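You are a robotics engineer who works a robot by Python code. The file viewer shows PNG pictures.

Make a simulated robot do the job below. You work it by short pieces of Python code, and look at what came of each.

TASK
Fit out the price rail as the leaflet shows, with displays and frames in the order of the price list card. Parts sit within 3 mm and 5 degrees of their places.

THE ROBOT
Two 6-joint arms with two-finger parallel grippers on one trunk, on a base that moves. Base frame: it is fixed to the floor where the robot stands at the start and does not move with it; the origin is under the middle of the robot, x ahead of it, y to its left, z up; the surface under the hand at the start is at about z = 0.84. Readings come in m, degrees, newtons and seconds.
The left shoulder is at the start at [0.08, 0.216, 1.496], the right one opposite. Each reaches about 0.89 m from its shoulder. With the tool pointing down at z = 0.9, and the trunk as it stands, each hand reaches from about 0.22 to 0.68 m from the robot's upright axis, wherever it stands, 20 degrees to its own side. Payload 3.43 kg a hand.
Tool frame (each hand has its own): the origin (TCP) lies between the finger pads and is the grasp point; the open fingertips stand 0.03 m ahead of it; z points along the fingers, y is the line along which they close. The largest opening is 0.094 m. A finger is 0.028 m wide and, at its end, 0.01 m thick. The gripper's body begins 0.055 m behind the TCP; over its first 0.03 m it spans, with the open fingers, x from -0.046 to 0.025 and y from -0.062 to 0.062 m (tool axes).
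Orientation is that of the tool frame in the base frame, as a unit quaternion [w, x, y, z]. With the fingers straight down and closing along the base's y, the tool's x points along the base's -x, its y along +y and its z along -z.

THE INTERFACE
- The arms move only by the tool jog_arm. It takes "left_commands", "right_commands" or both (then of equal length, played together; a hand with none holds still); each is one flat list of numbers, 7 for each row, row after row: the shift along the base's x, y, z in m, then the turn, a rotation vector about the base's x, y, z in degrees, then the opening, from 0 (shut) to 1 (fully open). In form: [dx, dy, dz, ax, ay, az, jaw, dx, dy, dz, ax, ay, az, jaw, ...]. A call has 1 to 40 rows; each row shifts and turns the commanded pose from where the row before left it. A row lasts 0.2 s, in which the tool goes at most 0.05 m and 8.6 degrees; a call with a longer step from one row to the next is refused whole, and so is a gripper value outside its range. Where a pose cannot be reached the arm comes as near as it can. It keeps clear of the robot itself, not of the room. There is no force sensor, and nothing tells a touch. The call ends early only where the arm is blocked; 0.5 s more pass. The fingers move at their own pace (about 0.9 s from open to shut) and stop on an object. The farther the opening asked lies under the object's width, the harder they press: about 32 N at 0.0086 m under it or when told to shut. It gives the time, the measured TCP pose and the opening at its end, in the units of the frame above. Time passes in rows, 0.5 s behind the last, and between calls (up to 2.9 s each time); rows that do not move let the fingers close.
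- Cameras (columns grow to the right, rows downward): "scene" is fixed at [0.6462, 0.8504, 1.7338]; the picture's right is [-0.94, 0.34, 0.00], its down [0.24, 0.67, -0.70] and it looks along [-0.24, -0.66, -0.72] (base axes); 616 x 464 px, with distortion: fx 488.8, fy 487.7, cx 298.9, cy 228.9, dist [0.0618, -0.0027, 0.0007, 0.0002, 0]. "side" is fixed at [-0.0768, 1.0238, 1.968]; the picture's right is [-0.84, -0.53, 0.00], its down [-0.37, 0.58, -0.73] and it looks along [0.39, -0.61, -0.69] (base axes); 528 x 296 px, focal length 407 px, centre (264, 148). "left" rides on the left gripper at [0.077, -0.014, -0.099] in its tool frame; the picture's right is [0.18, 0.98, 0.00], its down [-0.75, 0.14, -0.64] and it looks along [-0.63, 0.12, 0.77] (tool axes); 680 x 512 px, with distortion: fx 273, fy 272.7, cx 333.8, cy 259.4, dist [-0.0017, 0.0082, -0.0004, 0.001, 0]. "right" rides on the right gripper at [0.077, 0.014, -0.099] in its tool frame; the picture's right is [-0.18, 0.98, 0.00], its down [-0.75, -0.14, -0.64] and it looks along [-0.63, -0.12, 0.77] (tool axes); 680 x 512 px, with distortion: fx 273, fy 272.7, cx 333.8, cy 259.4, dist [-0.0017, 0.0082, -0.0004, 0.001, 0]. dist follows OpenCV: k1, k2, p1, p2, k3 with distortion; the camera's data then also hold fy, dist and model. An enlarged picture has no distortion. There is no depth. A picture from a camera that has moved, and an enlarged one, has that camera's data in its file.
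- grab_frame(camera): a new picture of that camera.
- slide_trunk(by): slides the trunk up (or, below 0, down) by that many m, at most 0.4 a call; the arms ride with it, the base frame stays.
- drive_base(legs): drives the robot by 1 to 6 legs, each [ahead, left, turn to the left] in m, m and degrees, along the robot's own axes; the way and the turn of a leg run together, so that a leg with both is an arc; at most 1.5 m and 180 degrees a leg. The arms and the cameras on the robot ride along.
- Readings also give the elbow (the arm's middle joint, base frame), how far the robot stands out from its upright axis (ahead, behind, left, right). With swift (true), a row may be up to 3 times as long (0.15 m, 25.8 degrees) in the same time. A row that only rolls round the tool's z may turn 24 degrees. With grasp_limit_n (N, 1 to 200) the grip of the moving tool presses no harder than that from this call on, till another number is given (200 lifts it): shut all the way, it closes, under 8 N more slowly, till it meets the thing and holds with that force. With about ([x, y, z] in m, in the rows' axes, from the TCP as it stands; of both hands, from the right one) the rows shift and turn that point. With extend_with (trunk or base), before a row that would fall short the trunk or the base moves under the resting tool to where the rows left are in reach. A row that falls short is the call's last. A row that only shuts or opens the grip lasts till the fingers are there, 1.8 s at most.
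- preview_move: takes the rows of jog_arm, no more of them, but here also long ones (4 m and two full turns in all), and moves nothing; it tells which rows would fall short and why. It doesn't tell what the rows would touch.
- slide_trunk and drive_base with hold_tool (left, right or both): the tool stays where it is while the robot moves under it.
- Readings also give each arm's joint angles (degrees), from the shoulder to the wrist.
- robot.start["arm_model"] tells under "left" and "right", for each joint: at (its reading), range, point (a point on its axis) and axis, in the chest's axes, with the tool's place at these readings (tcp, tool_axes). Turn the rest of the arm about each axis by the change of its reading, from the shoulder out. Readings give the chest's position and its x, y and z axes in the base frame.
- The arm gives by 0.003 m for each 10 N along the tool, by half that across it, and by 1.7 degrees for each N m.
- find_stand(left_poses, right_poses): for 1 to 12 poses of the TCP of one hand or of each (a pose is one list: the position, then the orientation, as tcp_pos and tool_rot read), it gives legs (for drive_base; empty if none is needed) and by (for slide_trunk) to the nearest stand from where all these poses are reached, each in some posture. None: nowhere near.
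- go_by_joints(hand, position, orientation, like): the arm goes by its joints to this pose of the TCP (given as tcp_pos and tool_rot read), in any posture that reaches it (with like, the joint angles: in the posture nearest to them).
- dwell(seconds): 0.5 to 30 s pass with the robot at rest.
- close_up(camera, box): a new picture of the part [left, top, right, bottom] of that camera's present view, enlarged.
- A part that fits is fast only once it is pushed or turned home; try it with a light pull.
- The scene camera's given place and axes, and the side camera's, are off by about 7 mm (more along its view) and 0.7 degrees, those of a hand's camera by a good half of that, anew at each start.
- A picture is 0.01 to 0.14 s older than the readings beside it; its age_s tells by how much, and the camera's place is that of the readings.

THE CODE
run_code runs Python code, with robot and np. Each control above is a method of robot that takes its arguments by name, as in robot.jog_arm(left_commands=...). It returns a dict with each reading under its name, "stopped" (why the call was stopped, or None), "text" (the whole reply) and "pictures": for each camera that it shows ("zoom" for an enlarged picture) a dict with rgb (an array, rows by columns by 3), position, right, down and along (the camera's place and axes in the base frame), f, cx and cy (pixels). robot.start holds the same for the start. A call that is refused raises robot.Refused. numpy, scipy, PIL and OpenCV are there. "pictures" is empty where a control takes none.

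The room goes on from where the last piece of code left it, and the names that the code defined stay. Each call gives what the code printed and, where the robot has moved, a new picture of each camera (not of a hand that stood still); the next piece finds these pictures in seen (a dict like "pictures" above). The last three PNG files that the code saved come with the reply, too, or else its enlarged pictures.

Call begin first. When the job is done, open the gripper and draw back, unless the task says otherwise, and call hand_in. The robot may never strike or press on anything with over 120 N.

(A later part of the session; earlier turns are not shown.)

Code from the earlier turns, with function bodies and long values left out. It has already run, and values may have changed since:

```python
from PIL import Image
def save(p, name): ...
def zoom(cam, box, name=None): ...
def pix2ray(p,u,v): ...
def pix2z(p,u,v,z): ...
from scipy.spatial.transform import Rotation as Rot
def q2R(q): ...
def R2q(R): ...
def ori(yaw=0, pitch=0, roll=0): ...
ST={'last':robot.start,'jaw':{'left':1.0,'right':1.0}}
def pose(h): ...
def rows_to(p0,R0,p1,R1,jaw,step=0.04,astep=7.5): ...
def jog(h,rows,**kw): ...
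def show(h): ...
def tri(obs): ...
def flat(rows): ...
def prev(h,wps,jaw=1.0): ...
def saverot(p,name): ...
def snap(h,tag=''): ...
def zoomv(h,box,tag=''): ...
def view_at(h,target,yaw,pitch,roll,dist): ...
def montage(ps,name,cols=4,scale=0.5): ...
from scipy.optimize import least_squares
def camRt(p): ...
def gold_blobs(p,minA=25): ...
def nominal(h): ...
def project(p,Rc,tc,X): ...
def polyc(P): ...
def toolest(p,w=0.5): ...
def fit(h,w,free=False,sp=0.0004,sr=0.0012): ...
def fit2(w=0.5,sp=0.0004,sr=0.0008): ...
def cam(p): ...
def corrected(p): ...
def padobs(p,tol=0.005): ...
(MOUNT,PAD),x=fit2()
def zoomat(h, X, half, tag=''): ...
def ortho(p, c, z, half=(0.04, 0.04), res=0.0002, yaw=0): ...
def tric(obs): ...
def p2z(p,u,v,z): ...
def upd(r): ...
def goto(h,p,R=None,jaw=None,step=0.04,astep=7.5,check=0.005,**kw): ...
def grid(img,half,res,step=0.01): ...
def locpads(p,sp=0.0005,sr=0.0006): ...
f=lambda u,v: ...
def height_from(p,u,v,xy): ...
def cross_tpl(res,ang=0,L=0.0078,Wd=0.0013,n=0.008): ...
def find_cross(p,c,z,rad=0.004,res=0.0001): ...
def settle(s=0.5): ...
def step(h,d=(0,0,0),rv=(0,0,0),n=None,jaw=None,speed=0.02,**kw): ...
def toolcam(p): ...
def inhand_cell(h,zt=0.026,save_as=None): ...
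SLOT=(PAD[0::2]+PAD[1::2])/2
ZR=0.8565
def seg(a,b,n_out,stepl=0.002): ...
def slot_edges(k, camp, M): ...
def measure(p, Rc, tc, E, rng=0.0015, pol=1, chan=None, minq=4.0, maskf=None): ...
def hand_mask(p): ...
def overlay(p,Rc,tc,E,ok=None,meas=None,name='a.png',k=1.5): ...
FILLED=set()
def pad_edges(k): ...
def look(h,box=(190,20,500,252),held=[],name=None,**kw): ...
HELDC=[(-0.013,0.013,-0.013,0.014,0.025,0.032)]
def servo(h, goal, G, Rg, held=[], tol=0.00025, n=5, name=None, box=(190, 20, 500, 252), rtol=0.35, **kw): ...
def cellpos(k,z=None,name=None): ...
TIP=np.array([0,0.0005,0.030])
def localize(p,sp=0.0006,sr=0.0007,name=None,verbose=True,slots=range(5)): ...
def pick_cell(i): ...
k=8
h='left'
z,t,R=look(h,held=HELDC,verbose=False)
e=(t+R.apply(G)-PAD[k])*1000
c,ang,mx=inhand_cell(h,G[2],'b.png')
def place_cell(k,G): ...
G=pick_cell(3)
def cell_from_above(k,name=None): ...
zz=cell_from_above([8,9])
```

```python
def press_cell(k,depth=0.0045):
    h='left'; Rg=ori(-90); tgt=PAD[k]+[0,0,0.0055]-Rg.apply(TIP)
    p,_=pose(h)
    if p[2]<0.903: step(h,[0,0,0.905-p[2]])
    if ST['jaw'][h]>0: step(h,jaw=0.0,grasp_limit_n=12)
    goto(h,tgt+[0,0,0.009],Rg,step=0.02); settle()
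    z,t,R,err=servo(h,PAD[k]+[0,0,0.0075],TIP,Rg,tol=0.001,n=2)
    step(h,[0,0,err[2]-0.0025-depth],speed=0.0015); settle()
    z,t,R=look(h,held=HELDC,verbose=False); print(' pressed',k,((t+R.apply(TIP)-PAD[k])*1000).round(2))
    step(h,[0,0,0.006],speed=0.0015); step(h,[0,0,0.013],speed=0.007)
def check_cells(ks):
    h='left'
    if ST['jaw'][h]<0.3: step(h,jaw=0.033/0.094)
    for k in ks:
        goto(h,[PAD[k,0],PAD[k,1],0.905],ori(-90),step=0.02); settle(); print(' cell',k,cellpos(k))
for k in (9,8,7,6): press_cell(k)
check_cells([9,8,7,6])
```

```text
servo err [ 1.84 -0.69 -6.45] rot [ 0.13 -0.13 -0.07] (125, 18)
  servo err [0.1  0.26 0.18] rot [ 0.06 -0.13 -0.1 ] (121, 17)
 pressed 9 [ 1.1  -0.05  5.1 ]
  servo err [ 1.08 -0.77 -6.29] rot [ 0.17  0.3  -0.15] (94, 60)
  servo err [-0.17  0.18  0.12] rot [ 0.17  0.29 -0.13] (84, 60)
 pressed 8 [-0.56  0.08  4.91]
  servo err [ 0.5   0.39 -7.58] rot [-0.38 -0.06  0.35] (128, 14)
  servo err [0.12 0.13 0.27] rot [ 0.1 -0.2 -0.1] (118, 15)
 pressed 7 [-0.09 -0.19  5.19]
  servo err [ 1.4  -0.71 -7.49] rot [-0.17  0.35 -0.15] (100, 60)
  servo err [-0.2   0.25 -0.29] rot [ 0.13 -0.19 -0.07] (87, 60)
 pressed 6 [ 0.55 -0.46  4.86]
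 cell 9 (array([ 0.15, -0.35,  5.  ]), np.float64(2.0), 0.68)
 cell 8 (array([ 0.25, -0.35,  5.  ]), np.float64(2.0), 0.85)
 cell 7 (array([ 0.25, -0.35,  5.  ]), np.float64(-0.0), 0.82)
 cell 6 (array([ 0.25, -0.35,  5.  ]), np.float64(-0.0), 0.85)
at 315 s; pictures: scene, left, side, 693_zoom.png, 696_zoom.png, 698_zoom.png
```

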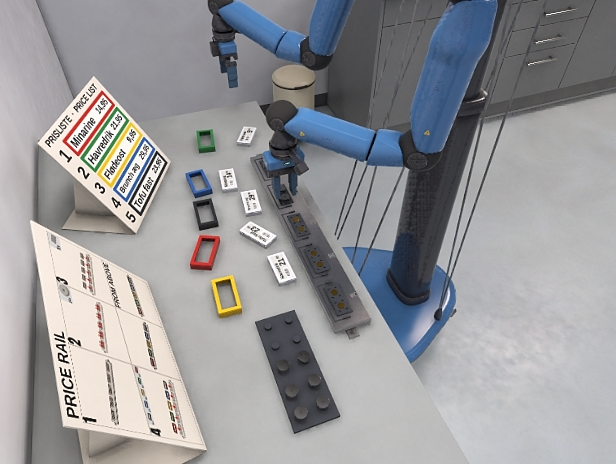

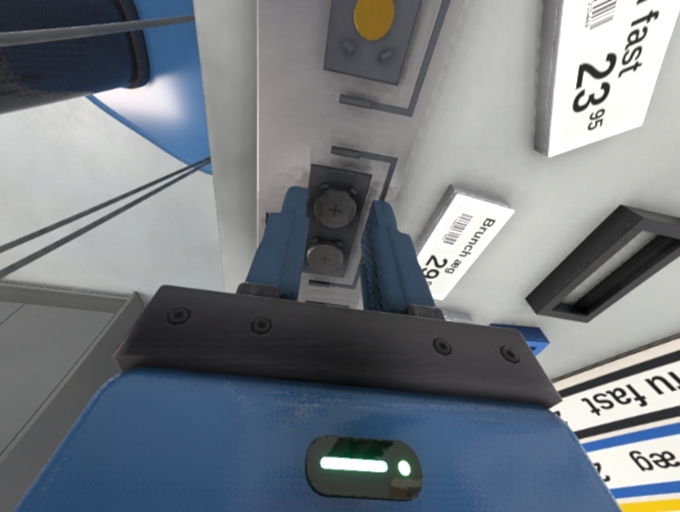

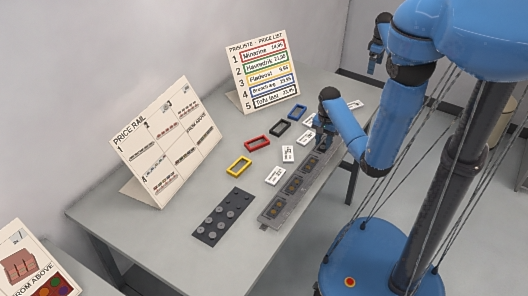

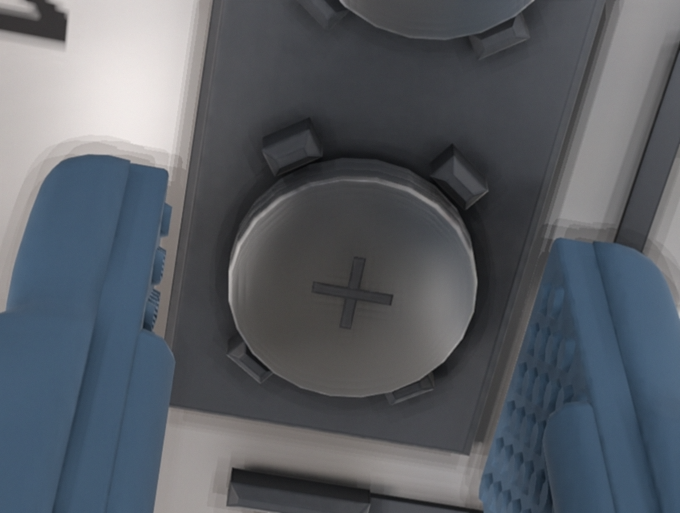

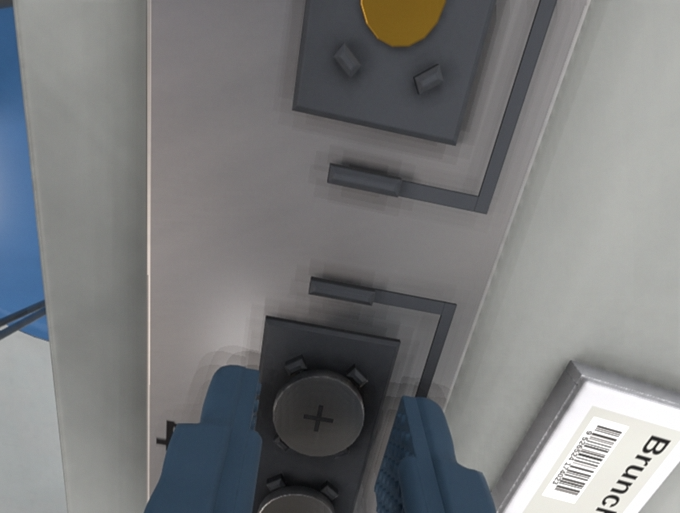

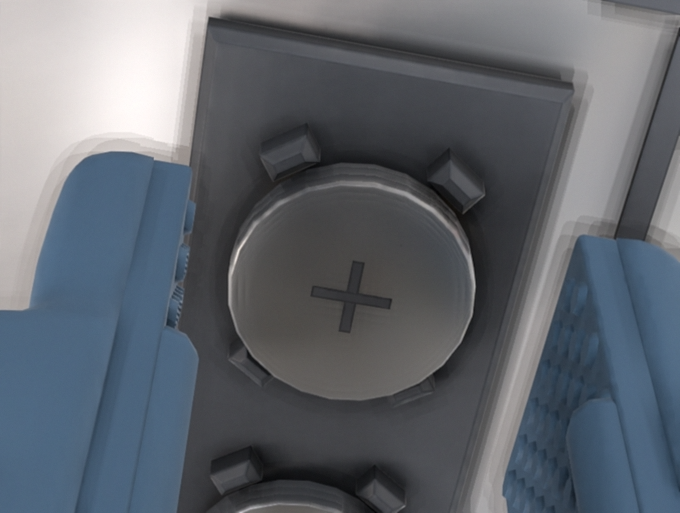

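```python
G=pick_cell(4); place_cell(5,G)
G=pick_cell(5); place_cell(4,G)
```

```text
hover [-0.15 -0.45  0.  ] -0.0 0.85 [0.4713 0.3713 0.8986]
 around [ 0.65  0.75 26.  ] -0.0 0.85
 held [ 0.75  0.45 26.  ] -0.0 0.85 0.0237 0.0237
  servo err [-0.74  1.09 -1.76] rot [0.06 0.06 0.19] (100, 20)
  servo err [ 0.13  0.84 -0.43] rot [0.05 0.02 0.25] (104, 18)
  servo err [ 0.64 -0.4  -0.29] rot [0.09 0.01 0.24] (101, 18)
  servo err [-0.45  0.03  0.16] rot [0.07 0.07 0.29] (98, 18)
  servo err [-0.41  0.02  0.21] rot [0.07 0.06 0.29] (99, 18)
  servo err [ 0.36 -0.26 -0.48] rot [ 0.1  -0.01  0.25] (100, 18)
  servo err [ 0.1  -0.15  0.03] rot [ 0.12 -0.01  0.23] (101, 18)
 down [ 0.05 -0.05  5.59] in hand [-0.1  0.   0. ]
 down [ 0.06 -0.06  5.5 ] in hand [-0.1  0.   0. ]
 placed 5 (array([ 0.15, -0.25,  5.  ]), np.float64(-0.0), 0.85)
 hover [-0.05  0.35  0.  ] -0.0 0.85 [0.5168 0.3758 0.8994]
 around [ 0.25  0.05 26.19] -0.0 0.85
 held [-0.25  0.55 26.19] -0.0 0.85 0.0234 0.0234
  servo err [ 0.58 -0.36 -2.28] rot [-0.03  0.02  0.01] (64, 52)
  servo err [-0.69  0.11 -0.58] rot [-0.04  0.01  0.01] (69, 60)
  servo err [ 0.18 -0.21 -0.36] rot [-0.03 -0.    0.03] (71, 59)
 down [ 0.1  -0.51  4.87] in hand [-0.1  0.   0. ]
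 down [ 0.19 -0.59  4.35] in hand [-0.2  0.1  0. ]
 placed 4 (array([ 0.25, -0.25,  5.  ]), np.float64(-0.0), 0.87)
at 365 s; pictures: scene, left, side, c5.png, b.png, c4.png
```

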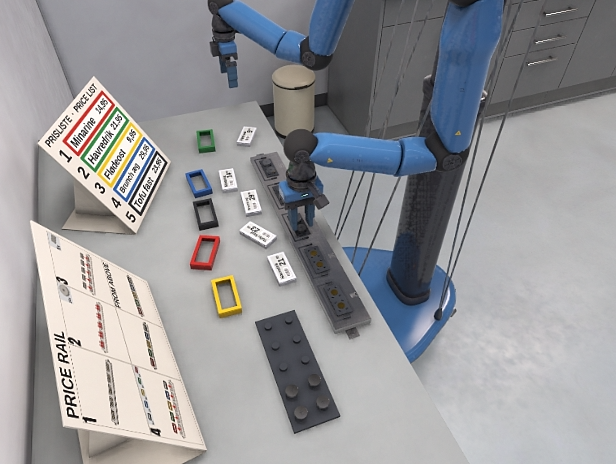

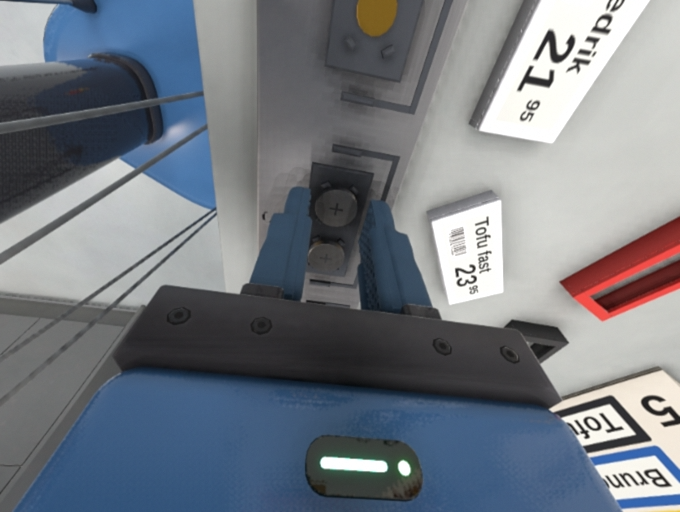

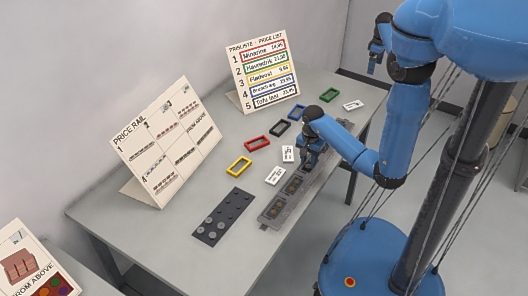

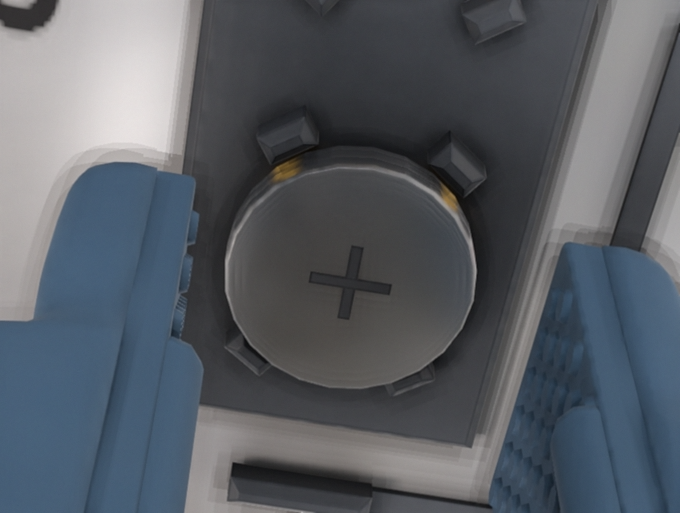

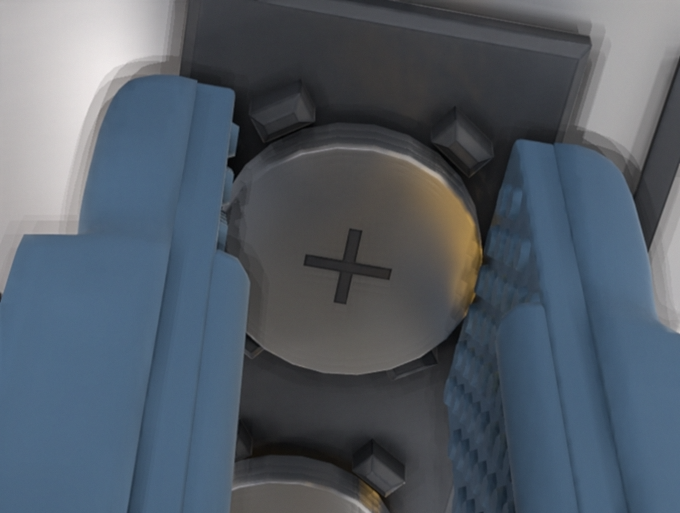

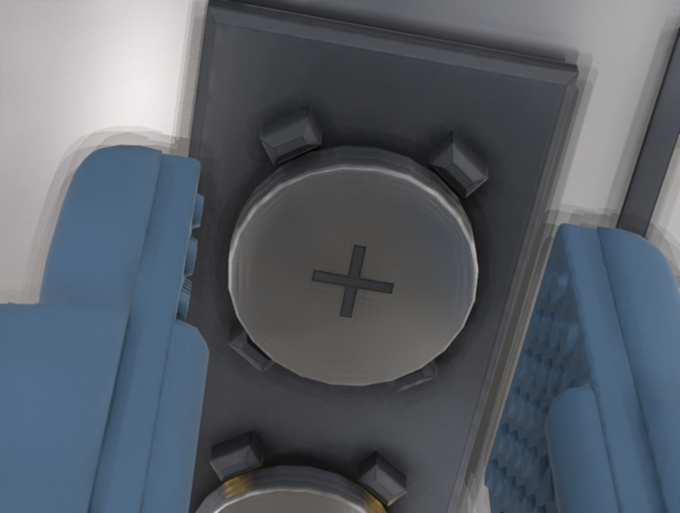

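```python
G=pick_cell(6); place_cell(3,G)
G=pick_cell(7); place_cell(2,G)
t=prev('left',[([0.36,0.16,0.93],ori(-90)),([0.517,0.476,0.925],ori(-90)),([0.517,0.476,0.882],ori(-90))],0.33)
```

```text
hover [-0.05 -0.15  0.  ] -4.0 0.86 [0.471  0.4263 0.8966]
 around [ 0.35  0.25 26.09] -0.0 0.84
 held [-0.15  0.55 26.09] -0.0 0.85 0.0236 0.0236
  servo err [-0.18 -0.31 -3.42] rot [-0.09  0.    0.03] (103, 23)
  servo err [-0.27 -0.31 -0.15] rot [-0.13  0.01  0.05] (100, 25)
  servo err [-0.26 -0.31 -0.12] rot [-0.12  0.01  0.05] (100, 23)
  servo err [-0.01  0.67  0.17] rot [-0.14 -0.02  0.03] (97, 24)
  servo err [-0.05  0.68  0.09] rot [-0.14 -0.02  0.04] (101, 25)
  servo err [ 0.22 -0.51 -0.52] rot [-0.14  0.06  0.04] (98, 25)
  servo err [ 0.05 -0.41  0.05] rot [-0.14  0.06  0.04] (99, 25)
 down [ 0.07 -0.17  5.49] in hand [-0.1  0.1  0. ]
 down [ 0.2  -0.16  5.28] in hand [-0.2 -0.1  0. ]
 placed 3 (array([ 0.15, -0.45,  5.  ]), np.float64(-0.0), 0.83)
 hover [ 0.35 -0.35  0.  ] 4.0 0.86 [0.519  0.4279 0.8973]
 around [-0.65  0.85 26.04] -0.0 0.88
 held [-0.75  0.35 26.04] -0.0 0.88 0.0234 0.0234
  servo err [ 0.85 -0.37 -1.34] rot [-0.03  0.04  0.31] (68, 60)
  servo err [-0.29 -0.09 -0.38] rot [-0.03  0.07  0.26] (68, 60)
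 down [0.06 0.03 5.64] in hand [0. 0. 0.]
 down [0.04 0.02 5.42] in hand [-0.1  0.1  0. ]
 placed 2 (array([ 0.25, -0.25,  5.  ]), np.float64(-0.0), 0.81)
12 every row is in reach
at 414 s; pictures: scene, left, side, c3.png, b.png, c2.png
```

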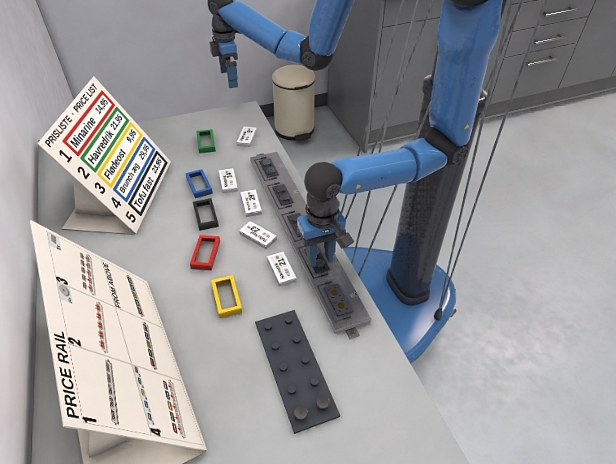

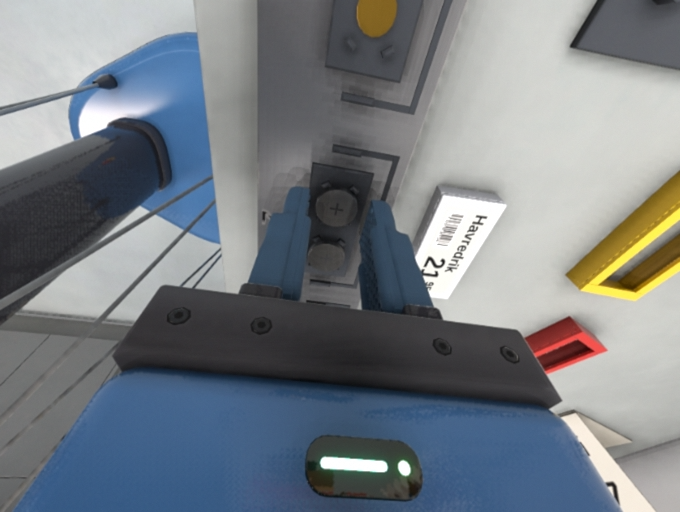

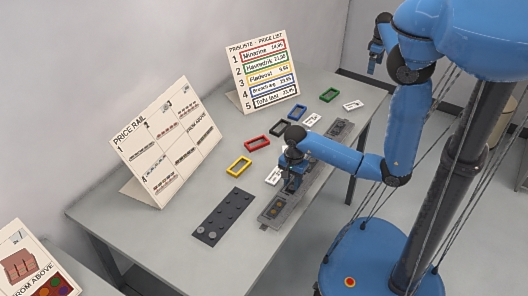

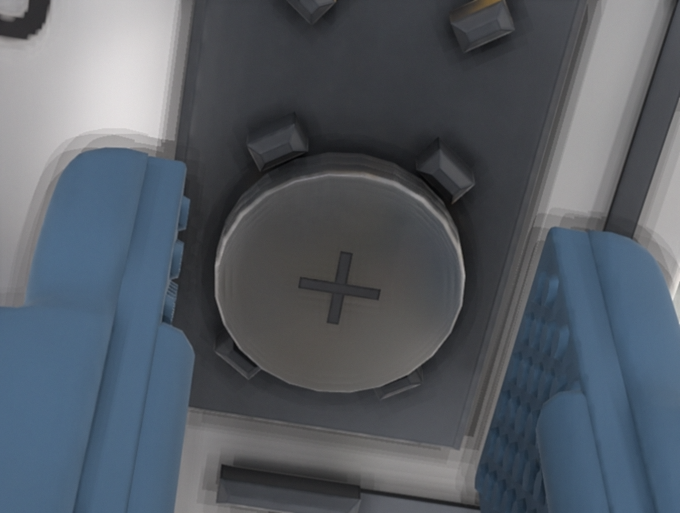

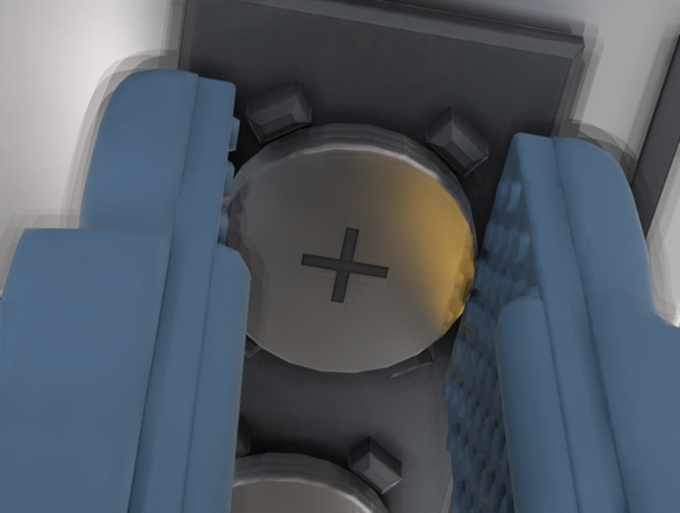

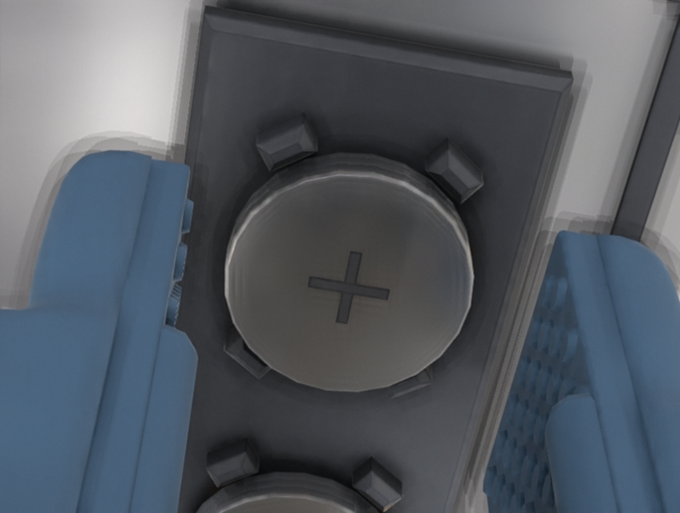

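```python
G=pick_cell(8); place_cell(1,G)
G=pick_cell(9); place_cell(0,G)
```

```text
hover [-0.25 -0.85  0.  ] 2.0 0.88 [0.4717 0.4703 0.899 ]
 around [-0.45 -0.05 26.29] -0.0 0.86
 held [-0.95  0.55 26.29] -0.0 0.87 0.0234 0.0234
  servo err [-0.15 -0.67 -2.02] rot [ 0.46  0.08 -0.27] (100, 32)
  servo err [-0.35 -0.75 -0.43] rot [-0.19 -0.05  0.16] (96, 35)
  servo err [-0.15  0.23 -0.04] rot [-0.21  0.01  0.15] (100, 30)
 down [ 0.22 -0.66  4.78] in hand [0. 0. 0.]
 down [ 0.24 -0.62  4.73] in hand [0. 0. 0.]
 placed 1 (array([ 0.25, -0.45,  5.  ]), np.float64(-0.0), 0.78)
 hover [ 0.05 -0.25  0.  ] -0.0 0.87 [0.5166 0.4754 0.8965]
 around [-0.25 -0.75 26.32] -0.0 0.87
 held [-0.65  0.45 26.32] -0.0 0.88 0.0235 0.0235
  servo err [-0.2  -1.18 -0.77] rot [-0.09  0.    0.01] (22, 30)
  servo err [ 0.15 -0.36 -0.99] rot [-0.07  0.   -0.02] (24, 30)
  servo err [ 0.12 -0.38 -1.  ] rot [-0.07  0.   -0.02] (24, 30)
  servo err [-0.14 -0.24  0.56] rot [-0.12  0.   -0.03] (24, 30)
 down [0.06 0.06 5.8 ] in hand [0. 0. 0.]
 down [ 0.12 -0.05  4.8 ] in hand [-0.5  0.1  0. ]
 placed 0 (array([ 0.25, -0.25,  5.  ]), np.float64(-0.0), 0.68)
at 460 s; pictures: scene, left, side, c1.png, b.png, c0.png
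```

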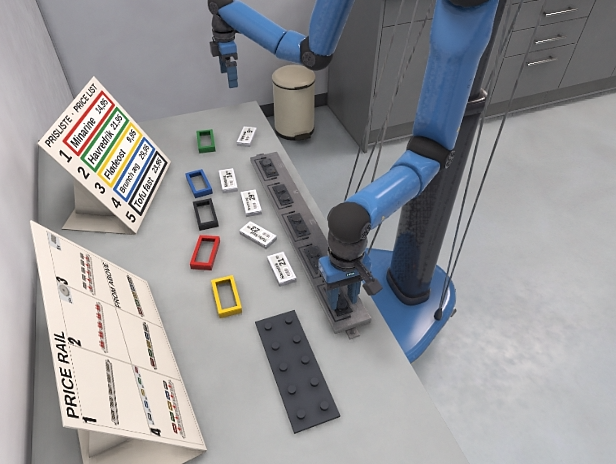

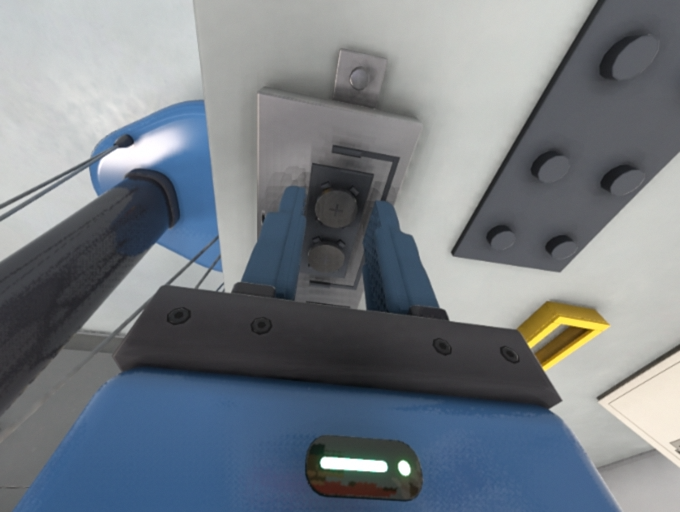

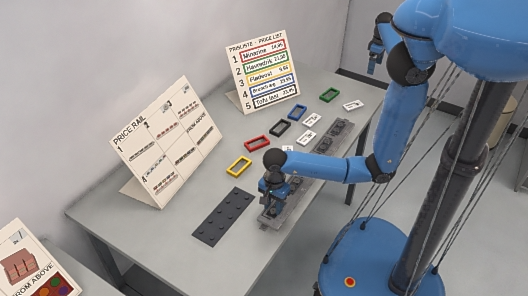

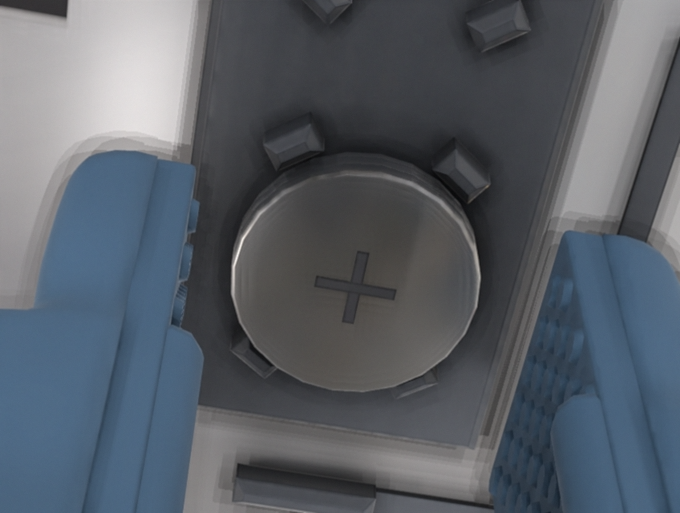

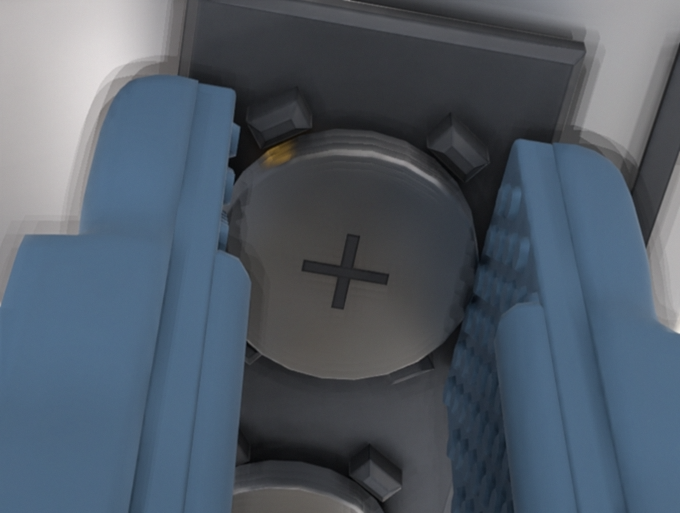

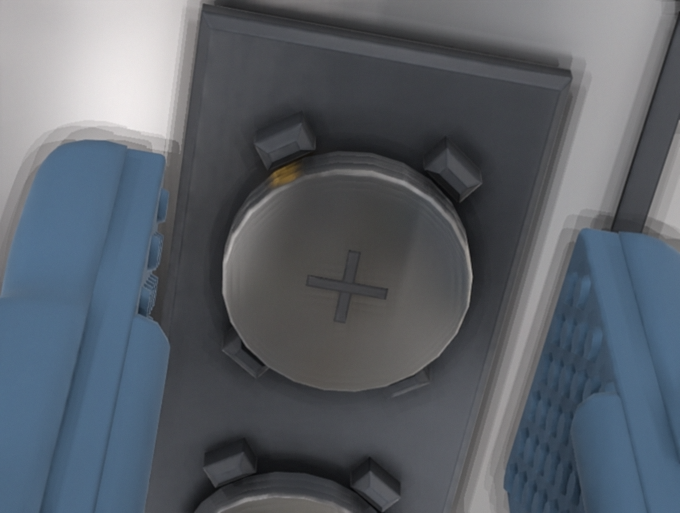

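```python
show('left')
for k in (0,1,2,3,4,5): press_cell(k)
check_cells([9,8,7,6,5,4,3,2,1,0])
goto('left',[0.38,0.14,0.96],ori(0)); settle()
p=zoomv('left',[0,0,680,250]); save(p,'a.png')
```

```text
left [0.3532 0.2849 0.9035] ypr [-90.32   0.24   0.08] w 0.0352 J [31.7, -5.5, 0.0, 106.9, -0.3, -101.2, -122.0] t 460.2
  servo err [-0.54  0.3  -7.02] rot [ 0.08  0.19 -0.08] (53, 30)
  servo err [-0.06  0.04 -0.31] rot [ 0.07  0.15 -0.07] (47, 30)
 pressed 0 [ 0.23 -0.15  4.67]
  servo err [ 1.68  0.36 -5.4 ] rot [ 0.08  0.1  -0.1 ] (115, 29)
  servo err [ 0.06 -0.27 -0.36] rot [ 0.04  0.06 -0.14] (122, 28)
 pressed 1 [0.11 0.16 4.73]
  servo err [-0.96 -0.54 -6.37] rot [ 0.03  0.11 -0.09] (93, 60)
  servo err [ 0.1  -1.   -0.13] rot [ 0.03  0.13 -0.1 ] (87, 60)
 pressed 2 [0.03 0.87 4.78]
  servo err [ 0.08 -0.23 -7.92] rot [-0.09 -0.39  0.35] (127, 25)
  servo err [-0.28 -0.14  0.1 ] rot [ 0.05  0.15 -0.08] (118, 23)
 pressed 3 [0.36 0.01 4.71]
  servo err [ 0.28 -0.21 -6.14] rot [ 0.07  0.04 -0.09] (90, 51)
  servo err [-0.5   0.   -0.08] rot [ 0.06  0.18 -0.11] (85, 42)
 pressed 4 [ 0.66 -0.19  4.8 ]
  servo err [ 0.81 -0.47 -7.63] rot [ 0.08  0.08 -0.13] (126, 16)
  servo err [-0.2  -0.12 -0.39] rot [ 0.13  0.09 -0.17] (122, 16)
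 pressed 5 [ 0.38 -0.47  4.82]
 cell 9 (array([ 0.25, -0.45,  5.  ]), np.float64(2.0), 0.74)
 cell 8 (array([ 0.25, -0.35,  5.  ]), np.float64(2.0), 0.83)
 cell 7 (array([ 0.25, -0.45,  5.  ]), np.float64(-0.0), 0.8)
 cell 6 (array([ 0.25, -0.35,  5.  ]), np.float64(-0.0), 0.83)
 cell 5 (array([ 0.15, -0.25,  5.  ]), np.float64(-0.0), 0.83)
 cell 4 (array([ 0.35, -0.25,  5.  ]), np.float64(-0.0), 0.81)
 cell 3 (array([ 0.25, -0.35,  5.  ]), np.float64(-0.0), 0.73)
 cell 2 (array([ 0.25, -0.35,  5.  ]), np.float64(-0.0), 0.83)
 cell 1 (array([ 0.25, -0.45,  5.  ]), np.float64(-0.0), 0.65)
 cell 0 (array([ 0.15, -0.45,  5.  ]), np.float64(-0.0), 0.78)
at 523 s; pictures: scene, left, side, a.png
```

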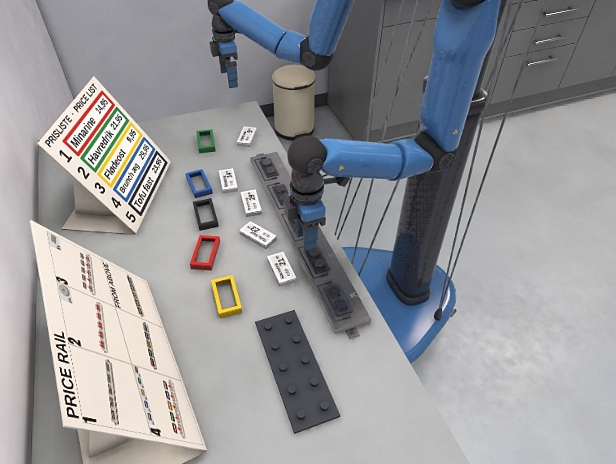

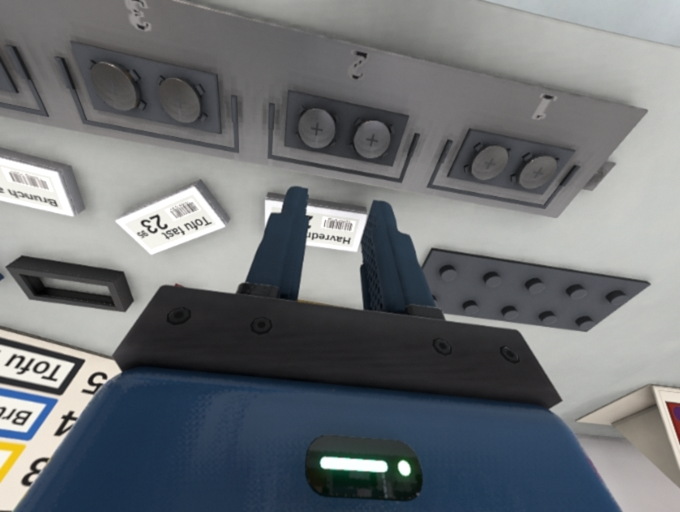

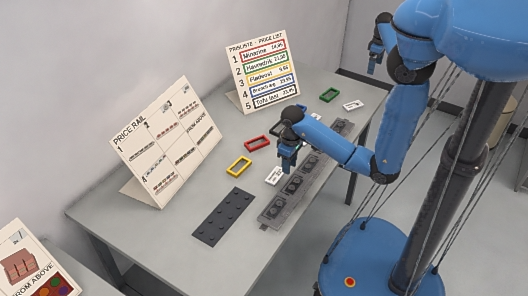

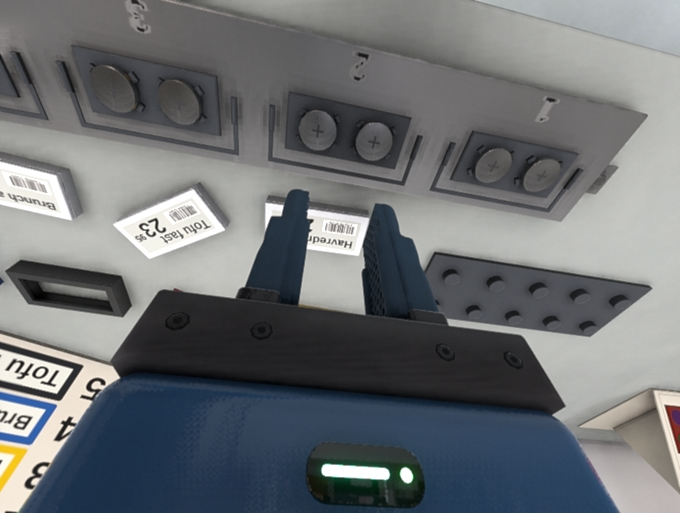

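```python
ZD=0.8540
goto('left',[0.475,0.13,0.94],ori(0),jaw=1.0); settle()
zH=zoomat('left',[0.439,0.128,ZD],100)
Image.fromarray(grid(ortho(zH,[0.439,0.128],ZD,(0.035,0.055),0.0001),(0.035,0.055),0.0001)).save('a.png')
goto('left',[0.52,0.10,0.99],ori(0)); settle(); p1=snap('left')
goto('left',[0.52,-0.13,0.99],ori(0)); settle(); p2=snap('left')
i1=ortho(p1,[0.50,0.1],ZD,(0.13,0.16),0.0005); i2=ortho(p2,[0.50,-0.22],ZD,(0.13,0.16),0.0005)
Image.fromarray(np.hstack([grid(i,(0.13,0.16),0.0005,0.02) for i in (i1,i2)])).save('b.png')
```

```text
at 528 s; pictures: scene, left, side, a.png, b.png
```

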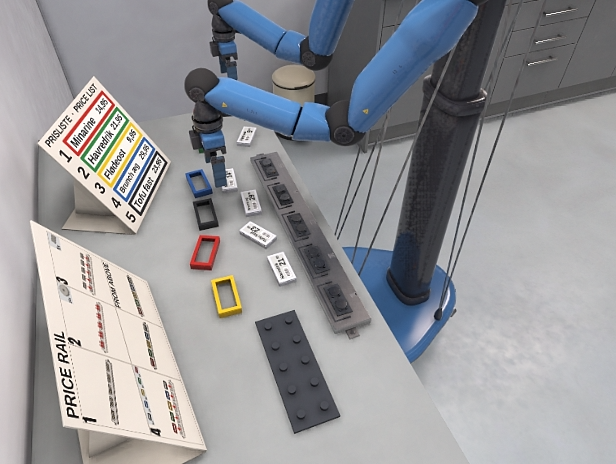

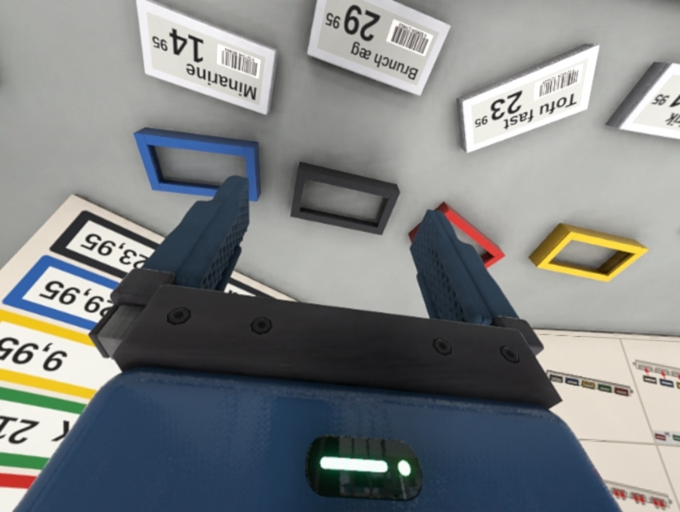

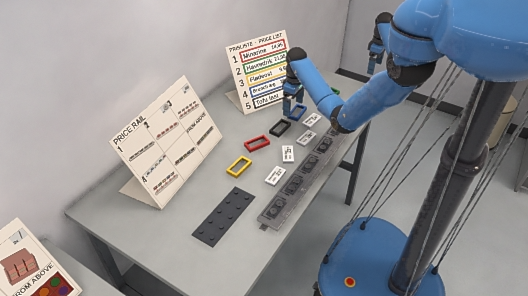

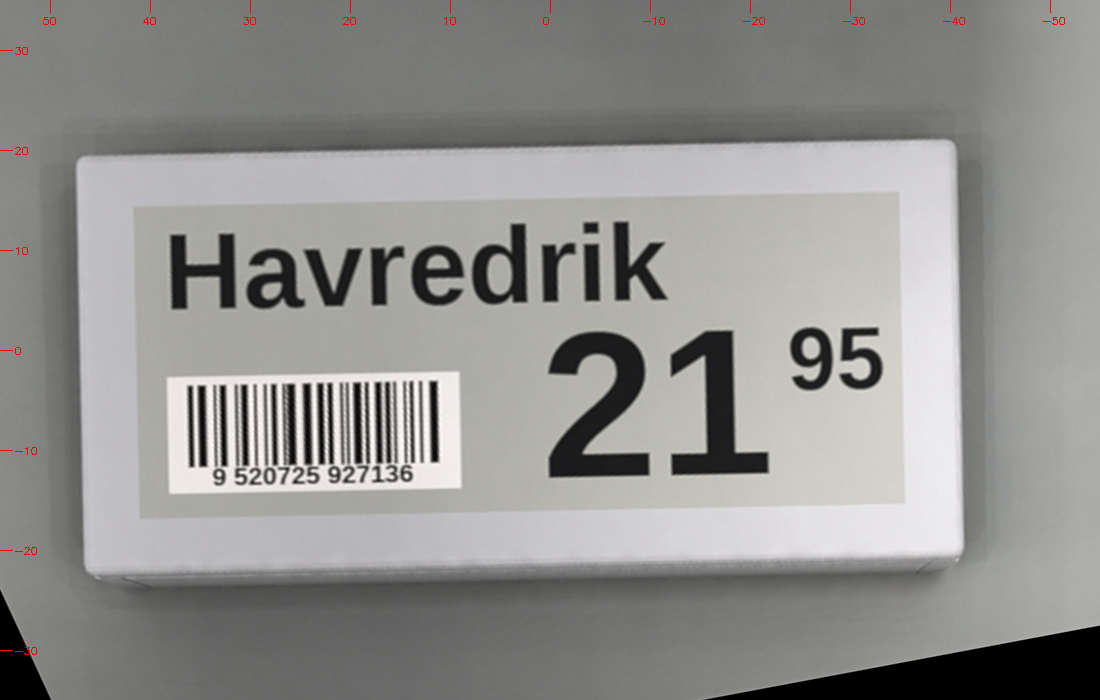

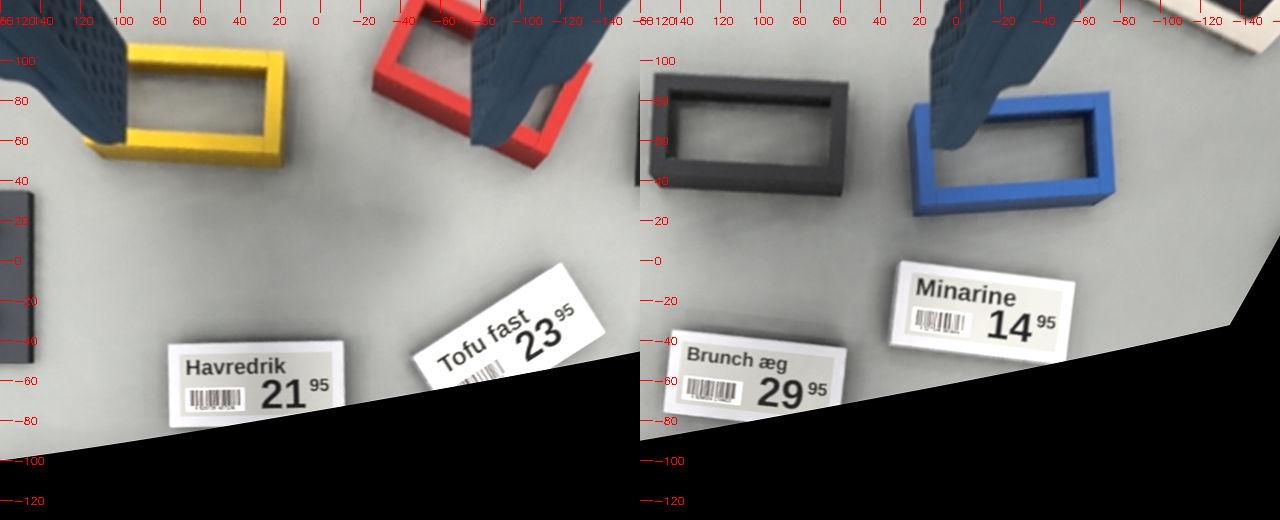

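```python
def rect_pts(hx,hy,sign=1,id_=0,m=0.0015,stepl=0.002):
    E=[seg([hx,-hy+m,0],[hx,hy-m,0],[sign,0,0],stepl),seg([-hx,-hy+m,0],[-hx,hy-m,0],[-sign,0,0],stepl),seg([-hx+m,hy,0],[hx-m,hy,0],[0,sign,0],stepl),seg([-hx+m,-hy,0],[hx-m,-hy,0],[0,-sign,0],stepl)]
    return np.vstack([np.c_[e,np.full(len(e),id_+i)] for i,e in enumerate(E)])
def xf(E,x):
    Rz=Rot.from_euler('z',x[3]); F=E.copy(); F[:,:3]=Rz.apply(E[:,:3])+x[:3]; F[:,3:6]=Rz.apply(E[:,3:6]); return F
def fit_model(p,Rc,tc,Efun,x0,sz=0.0005,chan=None,pol=1,rngs=(0.0025,0.0012,0.0008),name=None,starts=((0,0),),minq=1.5,maskf=hand_mask):
    x0=np.array(x0,float); outs=[]
    for st in starts:
        x=x0+[st[0],st[1],0,np.radians(st[2]) if len(st)>2 else 0]
        for it,rng in enumerate(rngs):
            E0=Efun(x,tc) if callable(Efun) else Efun
            E=xf(E0,x); ok,m,n2,sc=measure(p,Rc,tc,E,rng=rng,pol=pol,chan=chan,minq=minq,maskf=maskf)
            if ok.sum()<6: break
            k=0.03 if it==0 else (0.3 if it==1 else 1)
            def res(x):
                d=np.sum((m[ok]-project(p,Rc,tc,xf(E0[ok],x)[:,:3]))*n2[ok],1)/sc[ok]/0.00012
                d=np.sign(d)*np.sqrt(np.log1p(d*d*k)/k)*0.35
                return np.r_[d,(x[2]-x0[2])/sz,(x[:2]-x0[:2])/0.01,(x[3]-x0[3])/0.2]
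            x=least_squares(res,x,x_scale=[0.001,0.001,0.001,0.02]).x
        E=xf(E0,x); d=np.sum((m-project(p,Rc,tc,E[:,:3]))*n2,1)/sc*1000; good=ok&(abs(d)<0.2)
        outs.append((good.sum(),x,E,good,d,ok))
    n,x,E,good,d,ok=max(outs,key=lambda o:o[0])
    if name: overlay(p,Rc,tc,E,good,name=name)
    ids=E[:,6].astype(int)
    info={int(i):(int((good&(ids==i)).sum()),round(float(np.median(d[ok&(ids==i)])),2)) for i in np.unique(ids) if (ok&(ids==i)).any()}
    return x,info
blue=lambda im: im[...,2]
zH['w']=0.094
SCREEN=rect_pts(0.0156,0.0383)
x,info=fit_model(zH,*cam(zH),SCREEN,[0.4385,0.131,ZD,0.02],sz=0.00001,chan=blue); print(x,info)
ST9=[(a*0.003,b*0.003) for a in (0,-1,1) for b in (0,-1,1)]
DISP={'Havredrik':x.copy()}
p2['w']=0.094
for nm,x0 in {'Minarine':[0.475,-0.232,ZD,np.radians(-7)],'Brunch':[0.4405,-0.1175,ZD,np.radians(-6)],'Tofu':[0.458,0.005,ZD,np.radians(33)]}.items():
    x,info=fit_model(p2,*cam(p2),SCREEN,x0,sz=0.00001,chan=blue,starts=ST9); DISP[nm]=x; print(nm,x.round(4),np.degrees(x[3]).round(1),info)
```

```text
[0.43847294 0.13106535 0.85399996 0.01959923] {0: (36, 0.01), 1: (36, 0.01), 2: (14, -0.02), 3: (14, -0.02)}
Minarine [ 0.474  -0.232   0.854  -0.1178] -6.8 {0: (11, -0.43), 1: (34, -0.06), 2: (12, -0.04), 3: (0, -0.45)}
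Brunch [ 0.4398 -0.1175  0.854  -0.1094] -6.3 {0: (36, -0.02), 1: (23, -0.03), 2: (14, -0.08), 3: (10, -0.12)}
Tofu [0.4628 0.0032 0.854  0.5675] 32.5 {1: (13, -0.04), 2: (5, -0.25)}
at 528 s; pictures: none, as the robot has not moved
```

```python
YAWH={'left':-90,'right':90}
GCs={'left':np.array([0,0.0005,0]),'right':np.array([0,0.0007,0])}
BOX={'left':(215,105,475,300),'right':(205,105,465,300)}
def zb(h,box=None,held=[]):
    z=zoomv(h,box or BOX[h]); z['w']=ST['last'][h+'_width']; z['held']=list(held); return z
def fit_disp_world(h,x0,name=None,starts=ST9):
    z=zb(h); x,info=fit_model(z,*cam(z),SCREEN,x0,sz=0.0005,chan=blue,starts=starts,name=name); return x,info,z
def fit_disp_tool(h,x0,name=None,sz=0.0006,starts=((0,0),(0.002,0),(-0.002,0))):
    z=zb(h); x,info=fit_model(z,*MOUNT[h],SCREEN,x0,sz=sz,chan=blue,starts=starts,name=name); return x,info
def fmt(x): return (np.round(x[:3]*1000,2),round(float(np.degrees(x[3])),2))
def approach_disp(h,nm,yawh=None,open_=0.058):
    x0=DISP[nm]; yawh=YAWH[h] if yawh is None else yawh
    Rg=ori(yawh+np.degrees(x0[3])); p,R=pose(h)
    if p[2]<0.93: goto(h,[p[0],p[1],0.935],step=0.02)
    goto(h,[x0[0],x0[1],0.935],Rg,jaw=open_/0.094); goto(h,[x0[0],x0[1],0.90],Rg,step=0.015); settle()
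    x,info,z=fit_disp_world(h,x0,'a.png'); print(' hover',fmt(x),info)
    if sum(v[0] for v in info.values())<45: raise RuntimeError('display not found')
    DISP[nm]=x; t,R=toolest(z); Rg=ori(yawh+np.degrees(x[3]))
    goal=x[:3]-Rg.apply(GCs[h]+[0,0,0.021]); rv=(Rg*R.inv()).as_rotvec(degrees=True); d=goal-t
    step(h,[d[0],d[1],-0.004],rv,speed=0.008); step(h,[0,0,d[2]+0.004],speed=0.006); settle()
    g,info=fit_disp_tool(h,[0,0.0005,0.021,np.pi/2],'b.png'); print(' around',fmt(g),info); return g
g=approach_disp('left','Minarine'); show('left')
```

```text
hover (array([ 475.68, -231.95,  854.98]), -6.92) {0: (36, 0.02), 1: (36, 0.02), 2: (14, 0.05), 3: (14, 0.05)}
 around (array([ 0.4 ,  0.33, 20.61]), 89.9) {0: (36, -0.03), 1: (36, -0.03), 2: (14, 0.04), 3: (14, 0.04)}
left [ 0.476  -0.2313  0.8746] ypr [-97.06   0.32  -0.02] w 0.0576 J [-41.5, 30.3, 0.0, 53.3, -0.3, -83.7, -55.5] t 534.9
at 535 s; pictures: scene, left, side, a.png, b.png
```

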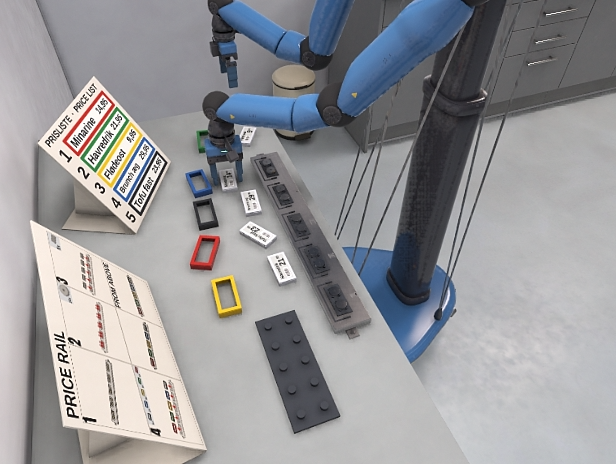

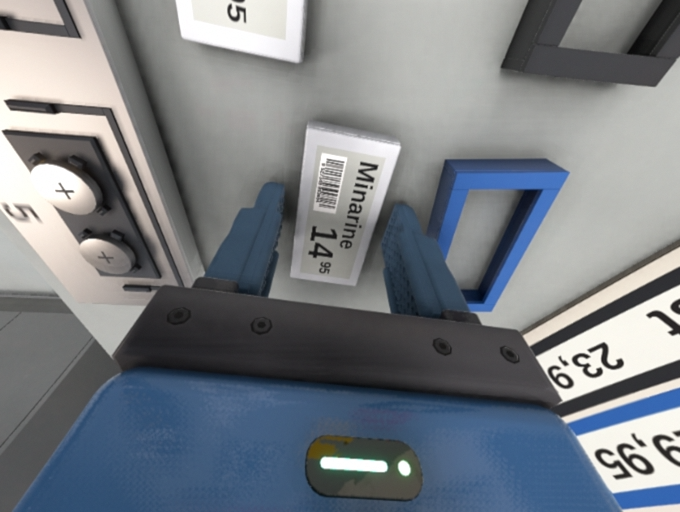

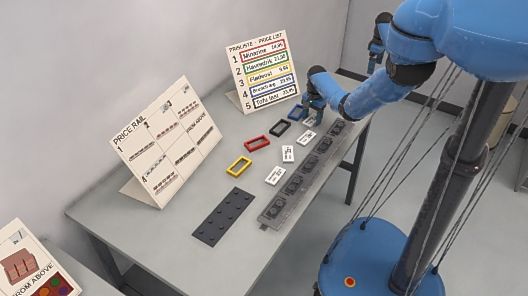

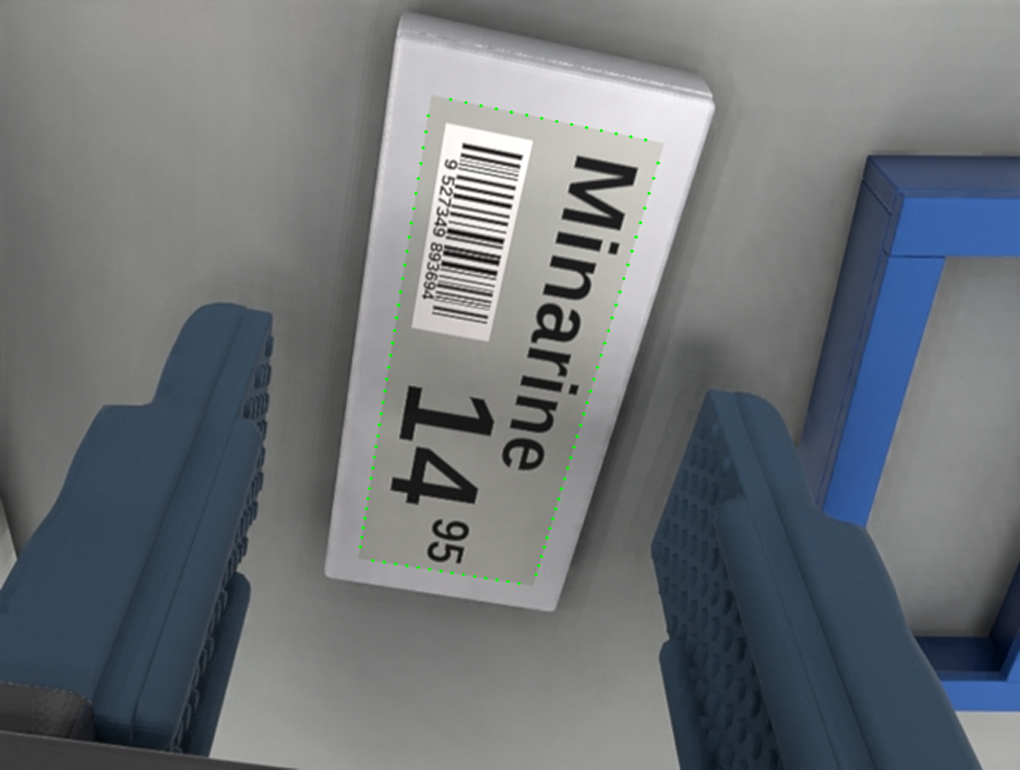

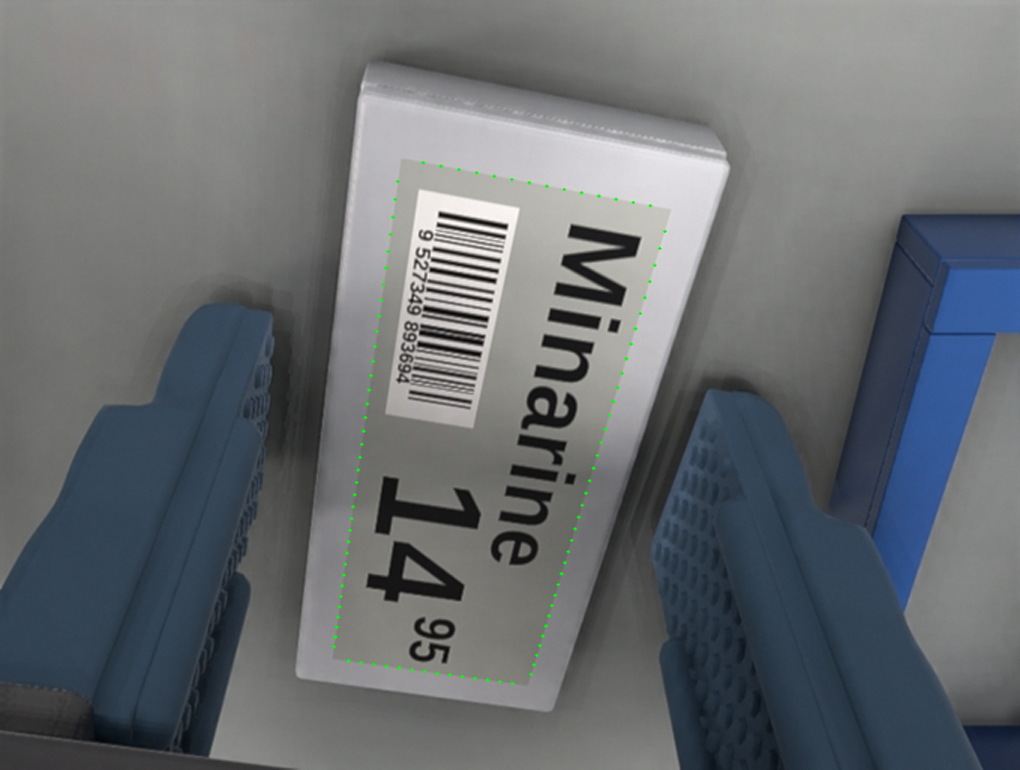

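```python
def grip_disp(h,g):
    step(h,jaw=0.0,grasp_limit_n=20); step(h,[0,0,0.012],speed=0.004); step(h,[0,0,0.045],speed=0.015); settle()
    g2,info=fit_disp_tool(h,g); print(' held',fmt(g2),info,ST['last'][h+'_width'])
    if not 0.038<ST['last'][h+'_width']<0.044 or sum(v[0] for v in info.values())<40: raise RuntimeError('bad grasp')
    return g2
RAILYAW=np.degrees(-1.03e-3)
LBOX={'left':(210,10,520,243),'right':(165,10,475,243)}
def heldbox(g,hx,hy,hz): return [(g[0]-hx,g[0]+hx,g[1]-hy,g[1]+hy,g[2],g[2]+hz)]
def goalrot(h,g,yawh=None):
    # part's yaw in tool frame is g[3]; tool z is down, so world offset is negative
    yawh=YAWH[h] if yawh is None else yawh
    return ori(yawh+RAILYAW+(np.degrees(g[3])-90))
def hover_disp(h,k,g,yawh=None):
    Rg=goalrot(h,g,yawh); top=np.r_[SLOT[k,:2]+[0.00015,0],ZR+0.014]; tgt=top-Rg.apply(g[:3]); held=heldbox(g,0.0445,0.0215,0.014)
    goto(h,tgt+[0,0,0.05],Rg); goto(h,tgt+[0,0,0.014],Rg,step=0.012); settle()
    z,t,R,err=servo(h,top+[0,0,0.0115],g[:3],Rg,held,tol=0.0005,n=3,box=LBOX[h],name='a.png')
    return top,Rg,held
g=grip_disp('left',g)
top,Rg,held=hover_disp('left',0,g)
```

```text
held (array([ 0.47,  0.53, 19.82]), 90.16) {0: (36, -0.02), 1: (33, -0.04), 2: (14, 0.07), 3: (14, 0.07)} 0.0414
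  servo err [-0.16 -0.49 -2.42] rot [-0.02 -0.06 -0.26] (8, 15)
  servo err [-0.06 -0.69 -0.94] rot [-0.   -0.04 -0.29] (8, 15)
  servo err [-0.17  0.49  0.42] rot [-0.01 -0.05 -0.29] (9, 15)
at 546 s; pictures: scene, left, side, a.png
```

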